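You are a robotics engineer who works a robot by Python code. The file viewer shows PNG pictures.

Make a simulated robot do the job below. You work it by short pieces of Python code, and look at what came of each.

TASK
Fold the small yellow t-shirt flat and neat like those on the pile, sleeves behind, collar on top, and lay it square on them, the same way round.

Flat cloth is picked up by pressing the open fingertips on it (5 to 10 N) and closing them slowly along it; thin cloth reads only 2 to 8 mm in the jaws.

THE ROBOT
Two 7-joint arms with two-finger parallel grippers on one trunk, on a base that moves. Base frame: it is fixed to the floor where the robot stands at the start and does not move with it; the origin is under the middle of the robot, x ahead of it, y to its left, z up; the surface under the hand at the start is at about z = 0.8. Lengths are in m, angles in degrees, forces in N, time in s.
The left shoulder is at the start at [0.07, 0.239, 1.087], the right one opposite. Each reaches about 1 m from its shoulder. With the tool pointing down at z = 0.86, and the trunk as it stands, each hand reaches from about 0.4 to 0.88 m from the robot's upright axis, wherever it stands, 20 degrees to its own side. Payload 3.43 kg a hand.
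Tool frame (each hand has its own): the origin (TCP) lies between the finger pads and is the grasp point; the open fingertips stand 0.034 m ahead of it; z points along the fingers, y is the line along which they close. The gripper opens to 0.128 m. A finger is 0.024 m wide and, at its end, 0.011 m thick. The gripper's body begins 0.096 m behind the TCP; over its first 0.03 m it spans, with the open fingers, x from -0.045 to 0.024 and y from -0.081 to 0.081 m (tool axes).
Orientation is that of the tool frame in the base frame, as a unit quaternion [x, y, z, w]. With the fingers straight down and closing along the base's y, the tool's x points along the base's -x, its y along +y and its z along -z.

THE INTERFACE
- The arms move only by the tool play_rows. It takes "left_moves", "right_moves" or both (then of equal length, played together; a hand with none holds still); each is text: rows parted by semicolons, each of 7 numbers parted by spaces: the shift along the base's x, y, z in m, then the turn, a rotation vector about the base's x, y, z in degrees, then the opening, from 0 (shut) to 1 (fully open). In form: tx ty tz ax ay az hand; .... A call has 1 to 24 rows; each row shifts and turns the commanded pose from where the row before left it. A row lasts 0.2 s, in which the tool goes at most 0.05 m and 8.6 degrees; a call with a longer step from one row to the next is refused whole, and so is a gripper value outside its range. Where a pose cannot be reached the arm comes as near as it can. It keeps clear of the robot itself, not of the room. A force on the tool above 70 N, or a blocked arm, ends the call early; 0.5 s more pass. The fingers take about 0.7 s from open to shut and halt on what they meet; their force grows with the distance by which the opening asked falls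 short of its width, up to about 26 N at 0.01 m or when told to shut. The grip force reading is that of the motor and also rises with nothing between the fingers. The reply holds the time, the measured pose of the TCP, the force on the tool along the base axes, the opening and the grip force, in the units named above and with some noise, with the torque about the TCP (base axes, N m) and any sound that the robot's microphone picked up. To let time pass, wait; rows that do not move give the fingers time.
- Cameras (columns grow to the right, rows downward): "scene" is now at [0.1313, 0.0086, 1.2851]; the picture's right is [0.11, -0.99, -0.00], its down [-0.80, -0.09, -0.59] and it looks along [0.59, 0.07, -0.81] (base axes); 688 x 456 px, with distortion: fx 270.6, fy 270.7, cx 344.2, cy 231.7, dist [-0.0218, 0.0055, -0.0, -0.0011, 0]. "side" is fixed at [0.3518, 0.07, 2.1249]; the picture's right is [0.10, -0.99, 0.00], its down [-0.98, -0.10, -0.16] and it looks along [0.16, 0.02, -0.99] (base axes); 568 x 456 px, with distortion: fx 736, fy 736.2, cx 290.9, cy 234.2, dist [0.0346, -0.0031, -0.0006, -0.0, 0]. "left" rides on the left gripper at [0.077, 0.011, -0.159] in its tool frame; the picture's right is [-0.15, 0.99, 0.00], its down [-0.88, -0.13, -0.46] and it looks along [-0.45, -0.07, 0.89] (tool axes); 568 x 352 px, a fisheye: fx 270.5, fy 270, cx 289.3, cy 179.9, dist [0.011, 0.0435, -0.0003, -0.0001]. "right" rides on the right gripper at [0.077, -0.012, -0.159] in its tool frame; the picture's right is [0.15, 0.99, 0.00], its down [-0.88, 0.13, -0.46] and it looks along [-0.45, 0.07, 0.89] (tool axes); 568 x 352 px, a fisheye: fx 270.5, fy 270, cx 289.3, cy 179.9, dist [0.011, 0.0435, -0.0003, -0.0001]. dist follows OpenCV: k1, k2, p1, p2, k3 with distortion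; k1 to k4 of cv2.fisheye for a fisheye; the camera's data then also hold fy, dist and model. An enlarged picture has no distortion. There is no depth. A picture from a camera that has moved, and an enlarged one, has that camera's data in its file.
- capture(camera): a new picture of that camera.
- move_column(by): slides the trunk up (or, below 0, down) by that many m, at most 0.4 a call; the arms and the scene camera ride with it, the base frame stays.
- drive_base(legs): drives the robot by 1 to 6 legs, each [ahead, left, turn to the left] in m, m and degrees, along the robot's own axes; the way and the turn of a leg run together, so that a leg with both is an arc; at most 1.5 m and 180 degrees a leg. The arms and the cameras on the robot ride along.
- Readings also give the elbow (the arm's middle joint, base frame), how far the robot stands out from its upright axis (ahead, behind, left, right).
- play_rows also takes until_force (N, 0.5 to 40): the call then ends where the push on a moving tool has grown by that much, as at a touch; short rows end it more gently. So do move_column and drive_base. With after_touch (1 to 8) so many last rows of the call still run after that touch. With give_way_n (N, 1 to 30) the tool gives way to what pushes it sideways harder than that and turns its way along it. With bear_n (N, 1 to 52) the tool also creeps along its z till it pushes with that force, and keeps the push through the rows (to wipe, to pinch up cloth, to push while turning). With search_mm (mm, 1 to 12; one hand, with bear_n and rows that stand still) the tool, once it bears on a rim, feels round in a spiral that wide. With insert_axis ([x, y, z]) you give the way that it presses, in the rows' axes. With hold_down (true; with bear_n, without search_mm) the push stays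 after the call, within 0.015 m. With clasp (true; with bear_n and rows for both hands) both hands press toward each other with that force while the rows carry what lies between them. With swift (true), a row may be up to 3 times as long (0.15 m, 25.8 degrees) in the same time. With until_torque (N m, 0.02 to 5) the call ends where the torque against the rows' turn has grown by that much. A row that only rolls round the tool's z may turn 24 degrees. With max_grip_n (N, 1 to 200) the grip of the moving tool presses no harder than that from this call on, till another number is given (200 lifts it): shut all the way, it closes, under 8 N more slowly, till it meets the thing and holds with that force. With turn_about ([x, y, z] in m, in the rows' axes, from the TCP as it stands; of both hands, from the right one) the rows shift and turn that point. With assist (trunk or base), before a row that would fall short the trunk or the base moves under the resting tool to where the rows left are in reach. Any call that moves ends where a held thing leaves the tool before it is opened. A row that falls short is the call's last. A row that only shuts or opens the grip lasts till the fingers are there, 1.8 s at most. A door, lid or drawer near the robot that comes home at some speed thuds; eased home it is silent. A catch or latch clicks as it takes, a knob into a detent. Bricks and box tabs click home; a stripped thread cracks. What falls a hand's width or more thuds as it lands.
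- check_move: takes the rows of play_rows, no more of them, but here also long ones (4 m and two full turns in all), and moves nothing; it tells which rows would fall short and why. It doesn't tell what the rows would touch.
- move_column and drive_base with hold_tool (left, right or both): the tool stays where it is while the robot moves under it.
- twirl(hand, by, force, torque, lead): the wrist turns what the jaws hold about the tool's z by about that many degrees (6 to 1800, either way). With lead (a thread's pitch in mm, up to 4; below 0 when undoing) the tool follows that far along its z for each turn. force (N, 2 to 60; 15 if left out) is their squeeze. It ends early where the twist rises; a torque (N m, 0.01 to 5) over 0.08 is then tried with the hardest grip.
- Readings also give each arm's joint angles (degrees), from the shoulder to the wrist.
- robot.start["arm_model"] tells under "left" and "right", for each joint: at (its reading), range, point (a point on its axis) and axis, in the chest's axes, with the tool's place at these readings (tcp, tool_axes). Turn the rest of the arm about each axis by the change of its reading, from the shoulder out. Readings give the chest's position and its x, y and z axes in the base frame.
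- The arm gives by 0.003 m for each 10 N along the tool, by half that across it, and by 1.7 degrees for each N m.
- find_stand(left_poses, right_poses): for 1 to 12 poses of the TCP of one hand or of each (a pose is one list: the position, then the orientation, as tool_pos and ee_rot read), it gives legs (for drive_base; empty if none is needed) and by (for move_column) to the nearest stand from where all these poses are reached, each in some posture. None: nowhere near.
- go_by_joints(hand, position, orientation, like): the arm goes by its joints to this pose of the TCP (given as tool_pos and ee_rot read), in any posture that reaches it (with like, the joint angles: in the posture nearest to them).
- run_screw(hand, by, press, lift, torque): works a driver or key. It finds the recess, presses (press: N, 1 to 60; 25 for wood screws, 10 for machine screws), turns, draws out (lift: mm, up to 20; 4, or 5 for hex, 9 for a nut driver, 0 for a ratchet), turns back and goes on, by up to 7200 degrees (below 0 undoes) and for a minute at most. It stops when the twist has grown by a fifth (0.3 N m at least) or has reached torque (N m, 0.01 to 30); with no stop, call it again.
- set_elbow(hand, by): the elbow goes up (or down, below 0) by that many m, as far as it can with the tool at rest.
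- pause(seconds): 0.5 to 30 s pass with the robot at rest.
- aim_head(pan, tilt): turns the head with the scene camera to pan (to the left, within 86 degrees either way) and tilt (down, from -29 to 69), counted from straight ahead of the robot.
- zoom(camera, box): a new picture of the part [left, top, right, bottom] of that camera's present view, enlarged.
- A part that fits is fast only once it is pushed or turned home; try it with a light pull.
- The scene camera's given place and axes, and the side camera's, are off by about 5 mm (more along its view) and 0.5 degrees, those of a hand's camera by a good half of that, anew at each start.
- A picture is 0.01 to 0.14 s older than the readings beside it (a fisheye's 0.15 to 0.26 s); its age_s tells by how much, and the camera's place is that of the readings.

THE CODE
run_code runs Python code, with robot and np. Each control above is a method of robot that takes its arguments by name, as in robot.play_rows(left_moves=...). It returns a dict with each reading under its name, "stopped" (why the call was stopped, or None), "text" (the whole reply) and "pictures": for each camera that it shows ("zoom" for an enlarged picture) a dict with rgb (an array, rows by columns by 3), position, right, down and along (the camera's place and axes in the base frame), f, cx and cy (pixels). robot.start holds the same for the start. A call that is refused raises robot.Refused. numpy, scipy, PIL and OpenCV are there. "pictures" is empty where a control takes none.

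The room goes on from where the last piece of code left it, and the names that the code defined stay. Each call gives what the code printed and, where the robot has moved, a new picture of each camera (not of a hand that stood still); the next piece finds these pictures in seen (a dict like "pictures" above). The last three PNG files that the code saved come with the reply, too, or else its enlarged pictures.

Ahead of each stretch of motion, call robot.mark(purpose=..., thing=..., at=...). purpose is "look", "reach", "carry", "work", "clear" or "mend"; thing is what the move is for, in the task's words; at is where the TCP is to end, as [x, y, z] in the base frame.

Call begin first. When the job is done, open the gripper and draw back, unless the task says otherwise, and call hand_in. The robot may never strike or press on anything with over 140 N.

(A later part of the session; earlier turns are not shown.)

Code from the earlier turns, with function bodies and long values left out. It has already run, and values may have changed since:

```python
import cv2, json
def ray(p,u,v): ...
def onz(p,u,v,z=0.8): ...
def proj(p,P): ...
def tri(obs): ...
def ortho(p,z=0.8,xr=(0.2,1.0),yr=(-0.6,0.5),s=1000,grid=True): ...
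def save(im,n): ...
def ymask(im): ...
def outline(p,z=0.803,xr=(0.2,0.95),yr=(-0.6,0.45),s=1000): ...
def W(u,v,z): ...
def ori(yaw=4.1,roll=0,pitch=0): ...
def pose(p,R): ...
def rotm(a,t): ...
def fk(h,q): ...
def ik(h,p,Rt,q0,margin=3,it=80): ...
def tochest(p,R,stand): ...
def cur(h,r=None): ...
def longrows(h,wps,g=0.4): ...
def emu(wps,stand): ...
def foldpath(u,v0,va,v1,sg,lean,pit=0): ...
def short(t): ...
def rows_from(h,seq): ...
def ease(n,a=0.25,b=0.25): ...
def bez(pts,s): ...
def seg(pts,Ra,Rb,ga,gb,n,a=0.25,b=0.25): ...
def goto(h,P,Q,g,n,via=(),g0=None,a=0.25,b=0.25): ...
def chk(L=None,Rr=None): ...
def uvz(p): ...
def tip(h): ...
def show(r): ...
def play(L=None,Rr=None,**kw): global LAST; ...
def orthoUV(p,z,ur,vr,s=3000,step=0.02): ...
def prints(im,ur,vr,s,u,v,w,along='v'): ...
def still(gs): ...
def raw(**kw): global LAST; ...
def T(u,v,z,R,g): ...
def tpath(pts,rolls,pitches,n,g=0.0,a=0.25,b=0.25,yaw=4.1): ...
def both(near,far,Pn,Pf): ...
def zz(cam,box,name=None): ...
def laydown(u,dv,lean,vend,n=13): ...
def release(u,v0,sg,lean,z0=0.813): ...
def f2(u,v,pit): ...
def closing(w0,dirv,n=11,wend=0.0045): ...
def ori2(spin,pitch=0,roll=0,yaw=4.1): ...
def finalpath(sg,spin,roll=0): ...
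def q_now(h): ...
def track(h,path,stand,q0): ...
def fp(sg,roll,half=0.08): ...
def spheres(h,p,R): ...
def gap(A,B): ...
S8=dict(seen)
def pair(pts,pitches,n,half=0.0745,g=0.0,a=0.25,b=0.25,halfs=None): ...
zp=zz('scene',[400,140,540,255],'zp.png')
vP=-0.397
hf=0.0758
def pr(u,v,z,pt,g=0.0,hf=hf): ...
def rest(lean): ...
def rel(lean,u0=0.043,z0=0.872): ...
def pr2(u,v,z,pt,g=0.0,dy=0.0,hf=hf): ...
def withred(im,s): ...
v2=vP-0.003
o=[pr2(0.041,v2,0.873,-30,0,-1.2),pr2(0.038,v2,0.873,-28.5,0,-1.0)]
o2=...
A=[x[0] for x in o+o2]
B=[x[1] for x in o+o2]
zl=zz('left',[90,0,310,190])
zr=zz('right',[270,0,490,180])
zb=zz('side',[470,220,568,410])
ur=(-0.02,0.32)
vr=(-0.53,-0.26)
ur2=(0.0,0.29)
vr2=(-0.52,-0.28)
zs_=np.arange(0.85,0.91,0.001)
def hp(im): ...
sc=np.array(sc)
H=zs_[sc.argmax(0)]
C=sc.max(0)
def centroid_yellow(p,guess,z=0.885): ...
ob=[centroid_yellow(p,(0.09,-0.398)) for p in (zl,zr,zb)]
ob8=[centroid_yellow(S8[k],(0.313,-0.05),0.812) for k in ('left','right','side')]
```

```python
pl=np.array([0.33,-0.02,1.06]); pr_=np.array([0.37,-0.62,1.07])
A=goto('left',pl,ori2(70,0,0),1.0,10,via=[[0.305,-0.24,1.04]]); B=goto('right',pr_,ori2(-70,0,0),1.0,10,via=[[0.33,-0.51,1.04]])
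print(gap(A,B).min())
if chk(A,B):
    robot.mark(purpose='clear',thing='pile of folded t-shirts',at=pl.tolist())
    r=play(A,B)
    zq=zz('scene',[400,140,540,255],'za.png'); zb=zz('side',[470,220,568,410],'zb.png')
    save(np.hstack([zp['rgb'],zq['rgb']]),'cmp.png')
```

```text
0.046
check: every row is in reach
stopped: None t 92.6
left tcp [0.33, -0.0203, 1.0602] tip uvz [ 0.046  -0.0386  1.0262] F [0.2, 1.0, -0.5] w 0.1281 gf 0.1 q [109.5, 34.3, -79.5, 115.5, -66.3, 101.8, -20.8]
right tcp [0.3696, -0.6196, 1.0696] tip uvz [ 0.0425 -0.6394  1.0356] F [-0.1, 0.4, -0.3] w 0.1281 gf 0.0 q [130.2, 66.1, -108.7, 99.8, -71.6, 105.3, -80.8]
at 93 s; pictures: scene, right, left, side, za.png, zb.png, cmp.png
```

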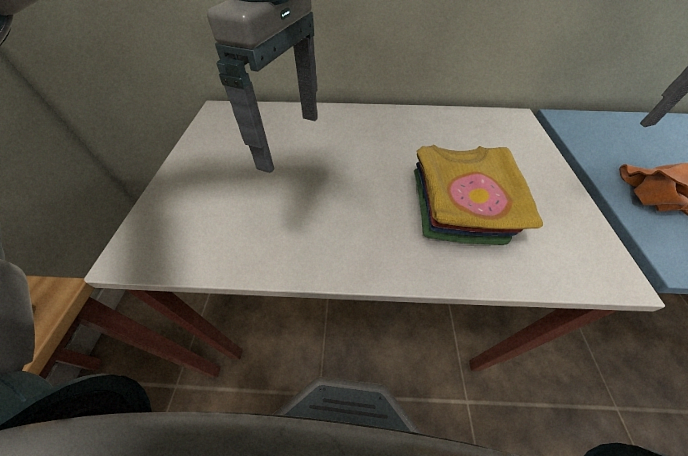

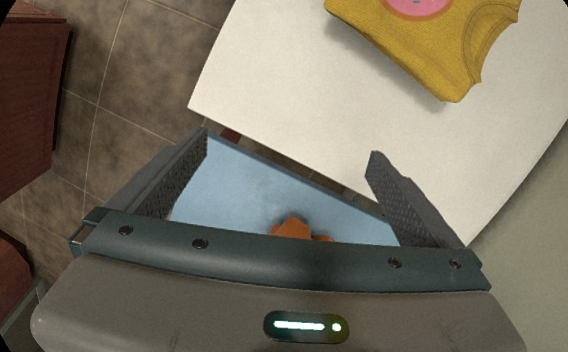

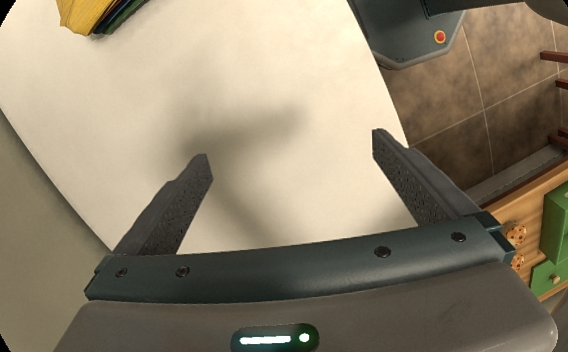

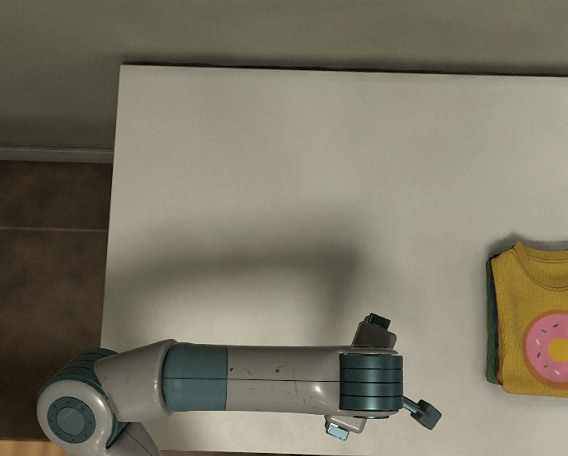

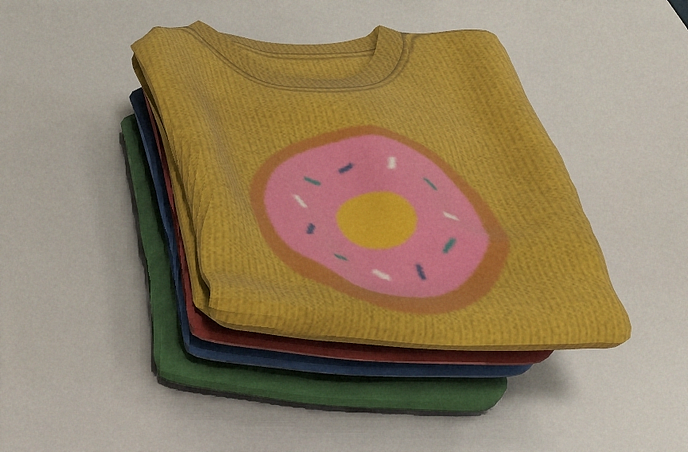

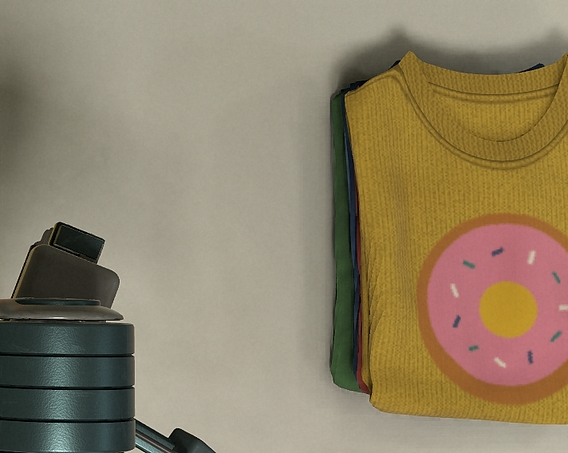

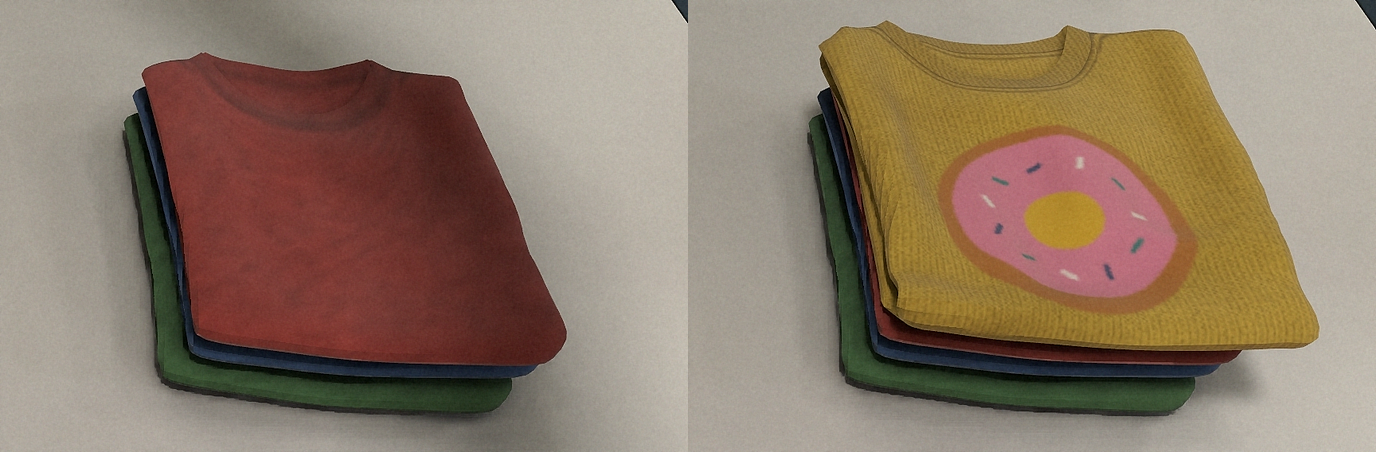

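```python
S13=dict(seen)
zr2=zz('right',[310,0,530,120],'zr.png')
print('collar L',uvz(tri([(zq,198,21),(zb,411,51)])[0]))
print('near L',uvz(tri([(zq,208,322),(zb,373,406)])[0]))
print('shoulder L',uvz(tri([(zq,132,46),(zb,346,96)])[0]))
print('near R',uvz(tri([(zq,631,338),(S13['right'],324,8)])[0]))
print('shoulder R',uvz(tri([(zq,493,34),(S13['right'],458,102)])[0]))
print('collar R',uvz(tri([(zq,379,26),(S13['right'],481,81)])[0]))
print('donut',uvz(tri([(zq,376,220),(zb,508,310)])[0]))
```

```text
collar L [ 0.2768 -0.3366  0.8684]
near L [ 0.0251 -0.3041  0.8698]
shoulder L [ 0.2418 -0.2884  0.8737]
near R [ 0.0157 -0.5025  0.8797]
shoulder R [ 0.2381 -0.5021  0.8909]
collar R [ 0.2662 -0.4487  0.8732]
donut [ 0.0939 -0.4002  0.8761]
at 93 s; pictures: zr.png
```

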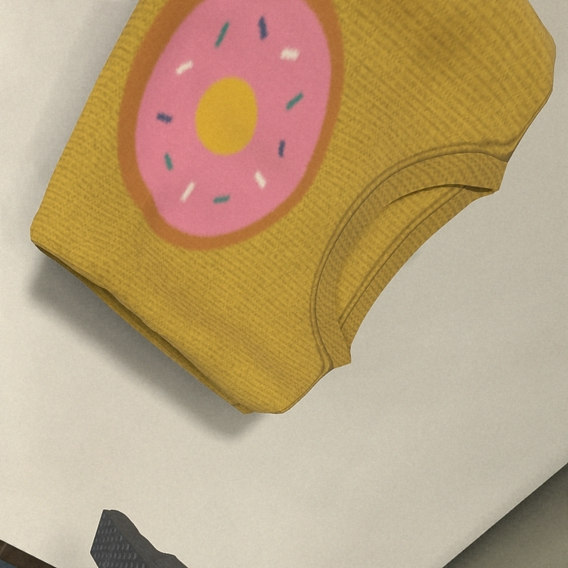

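Request:
hand_in()

```text
Handed in.
```

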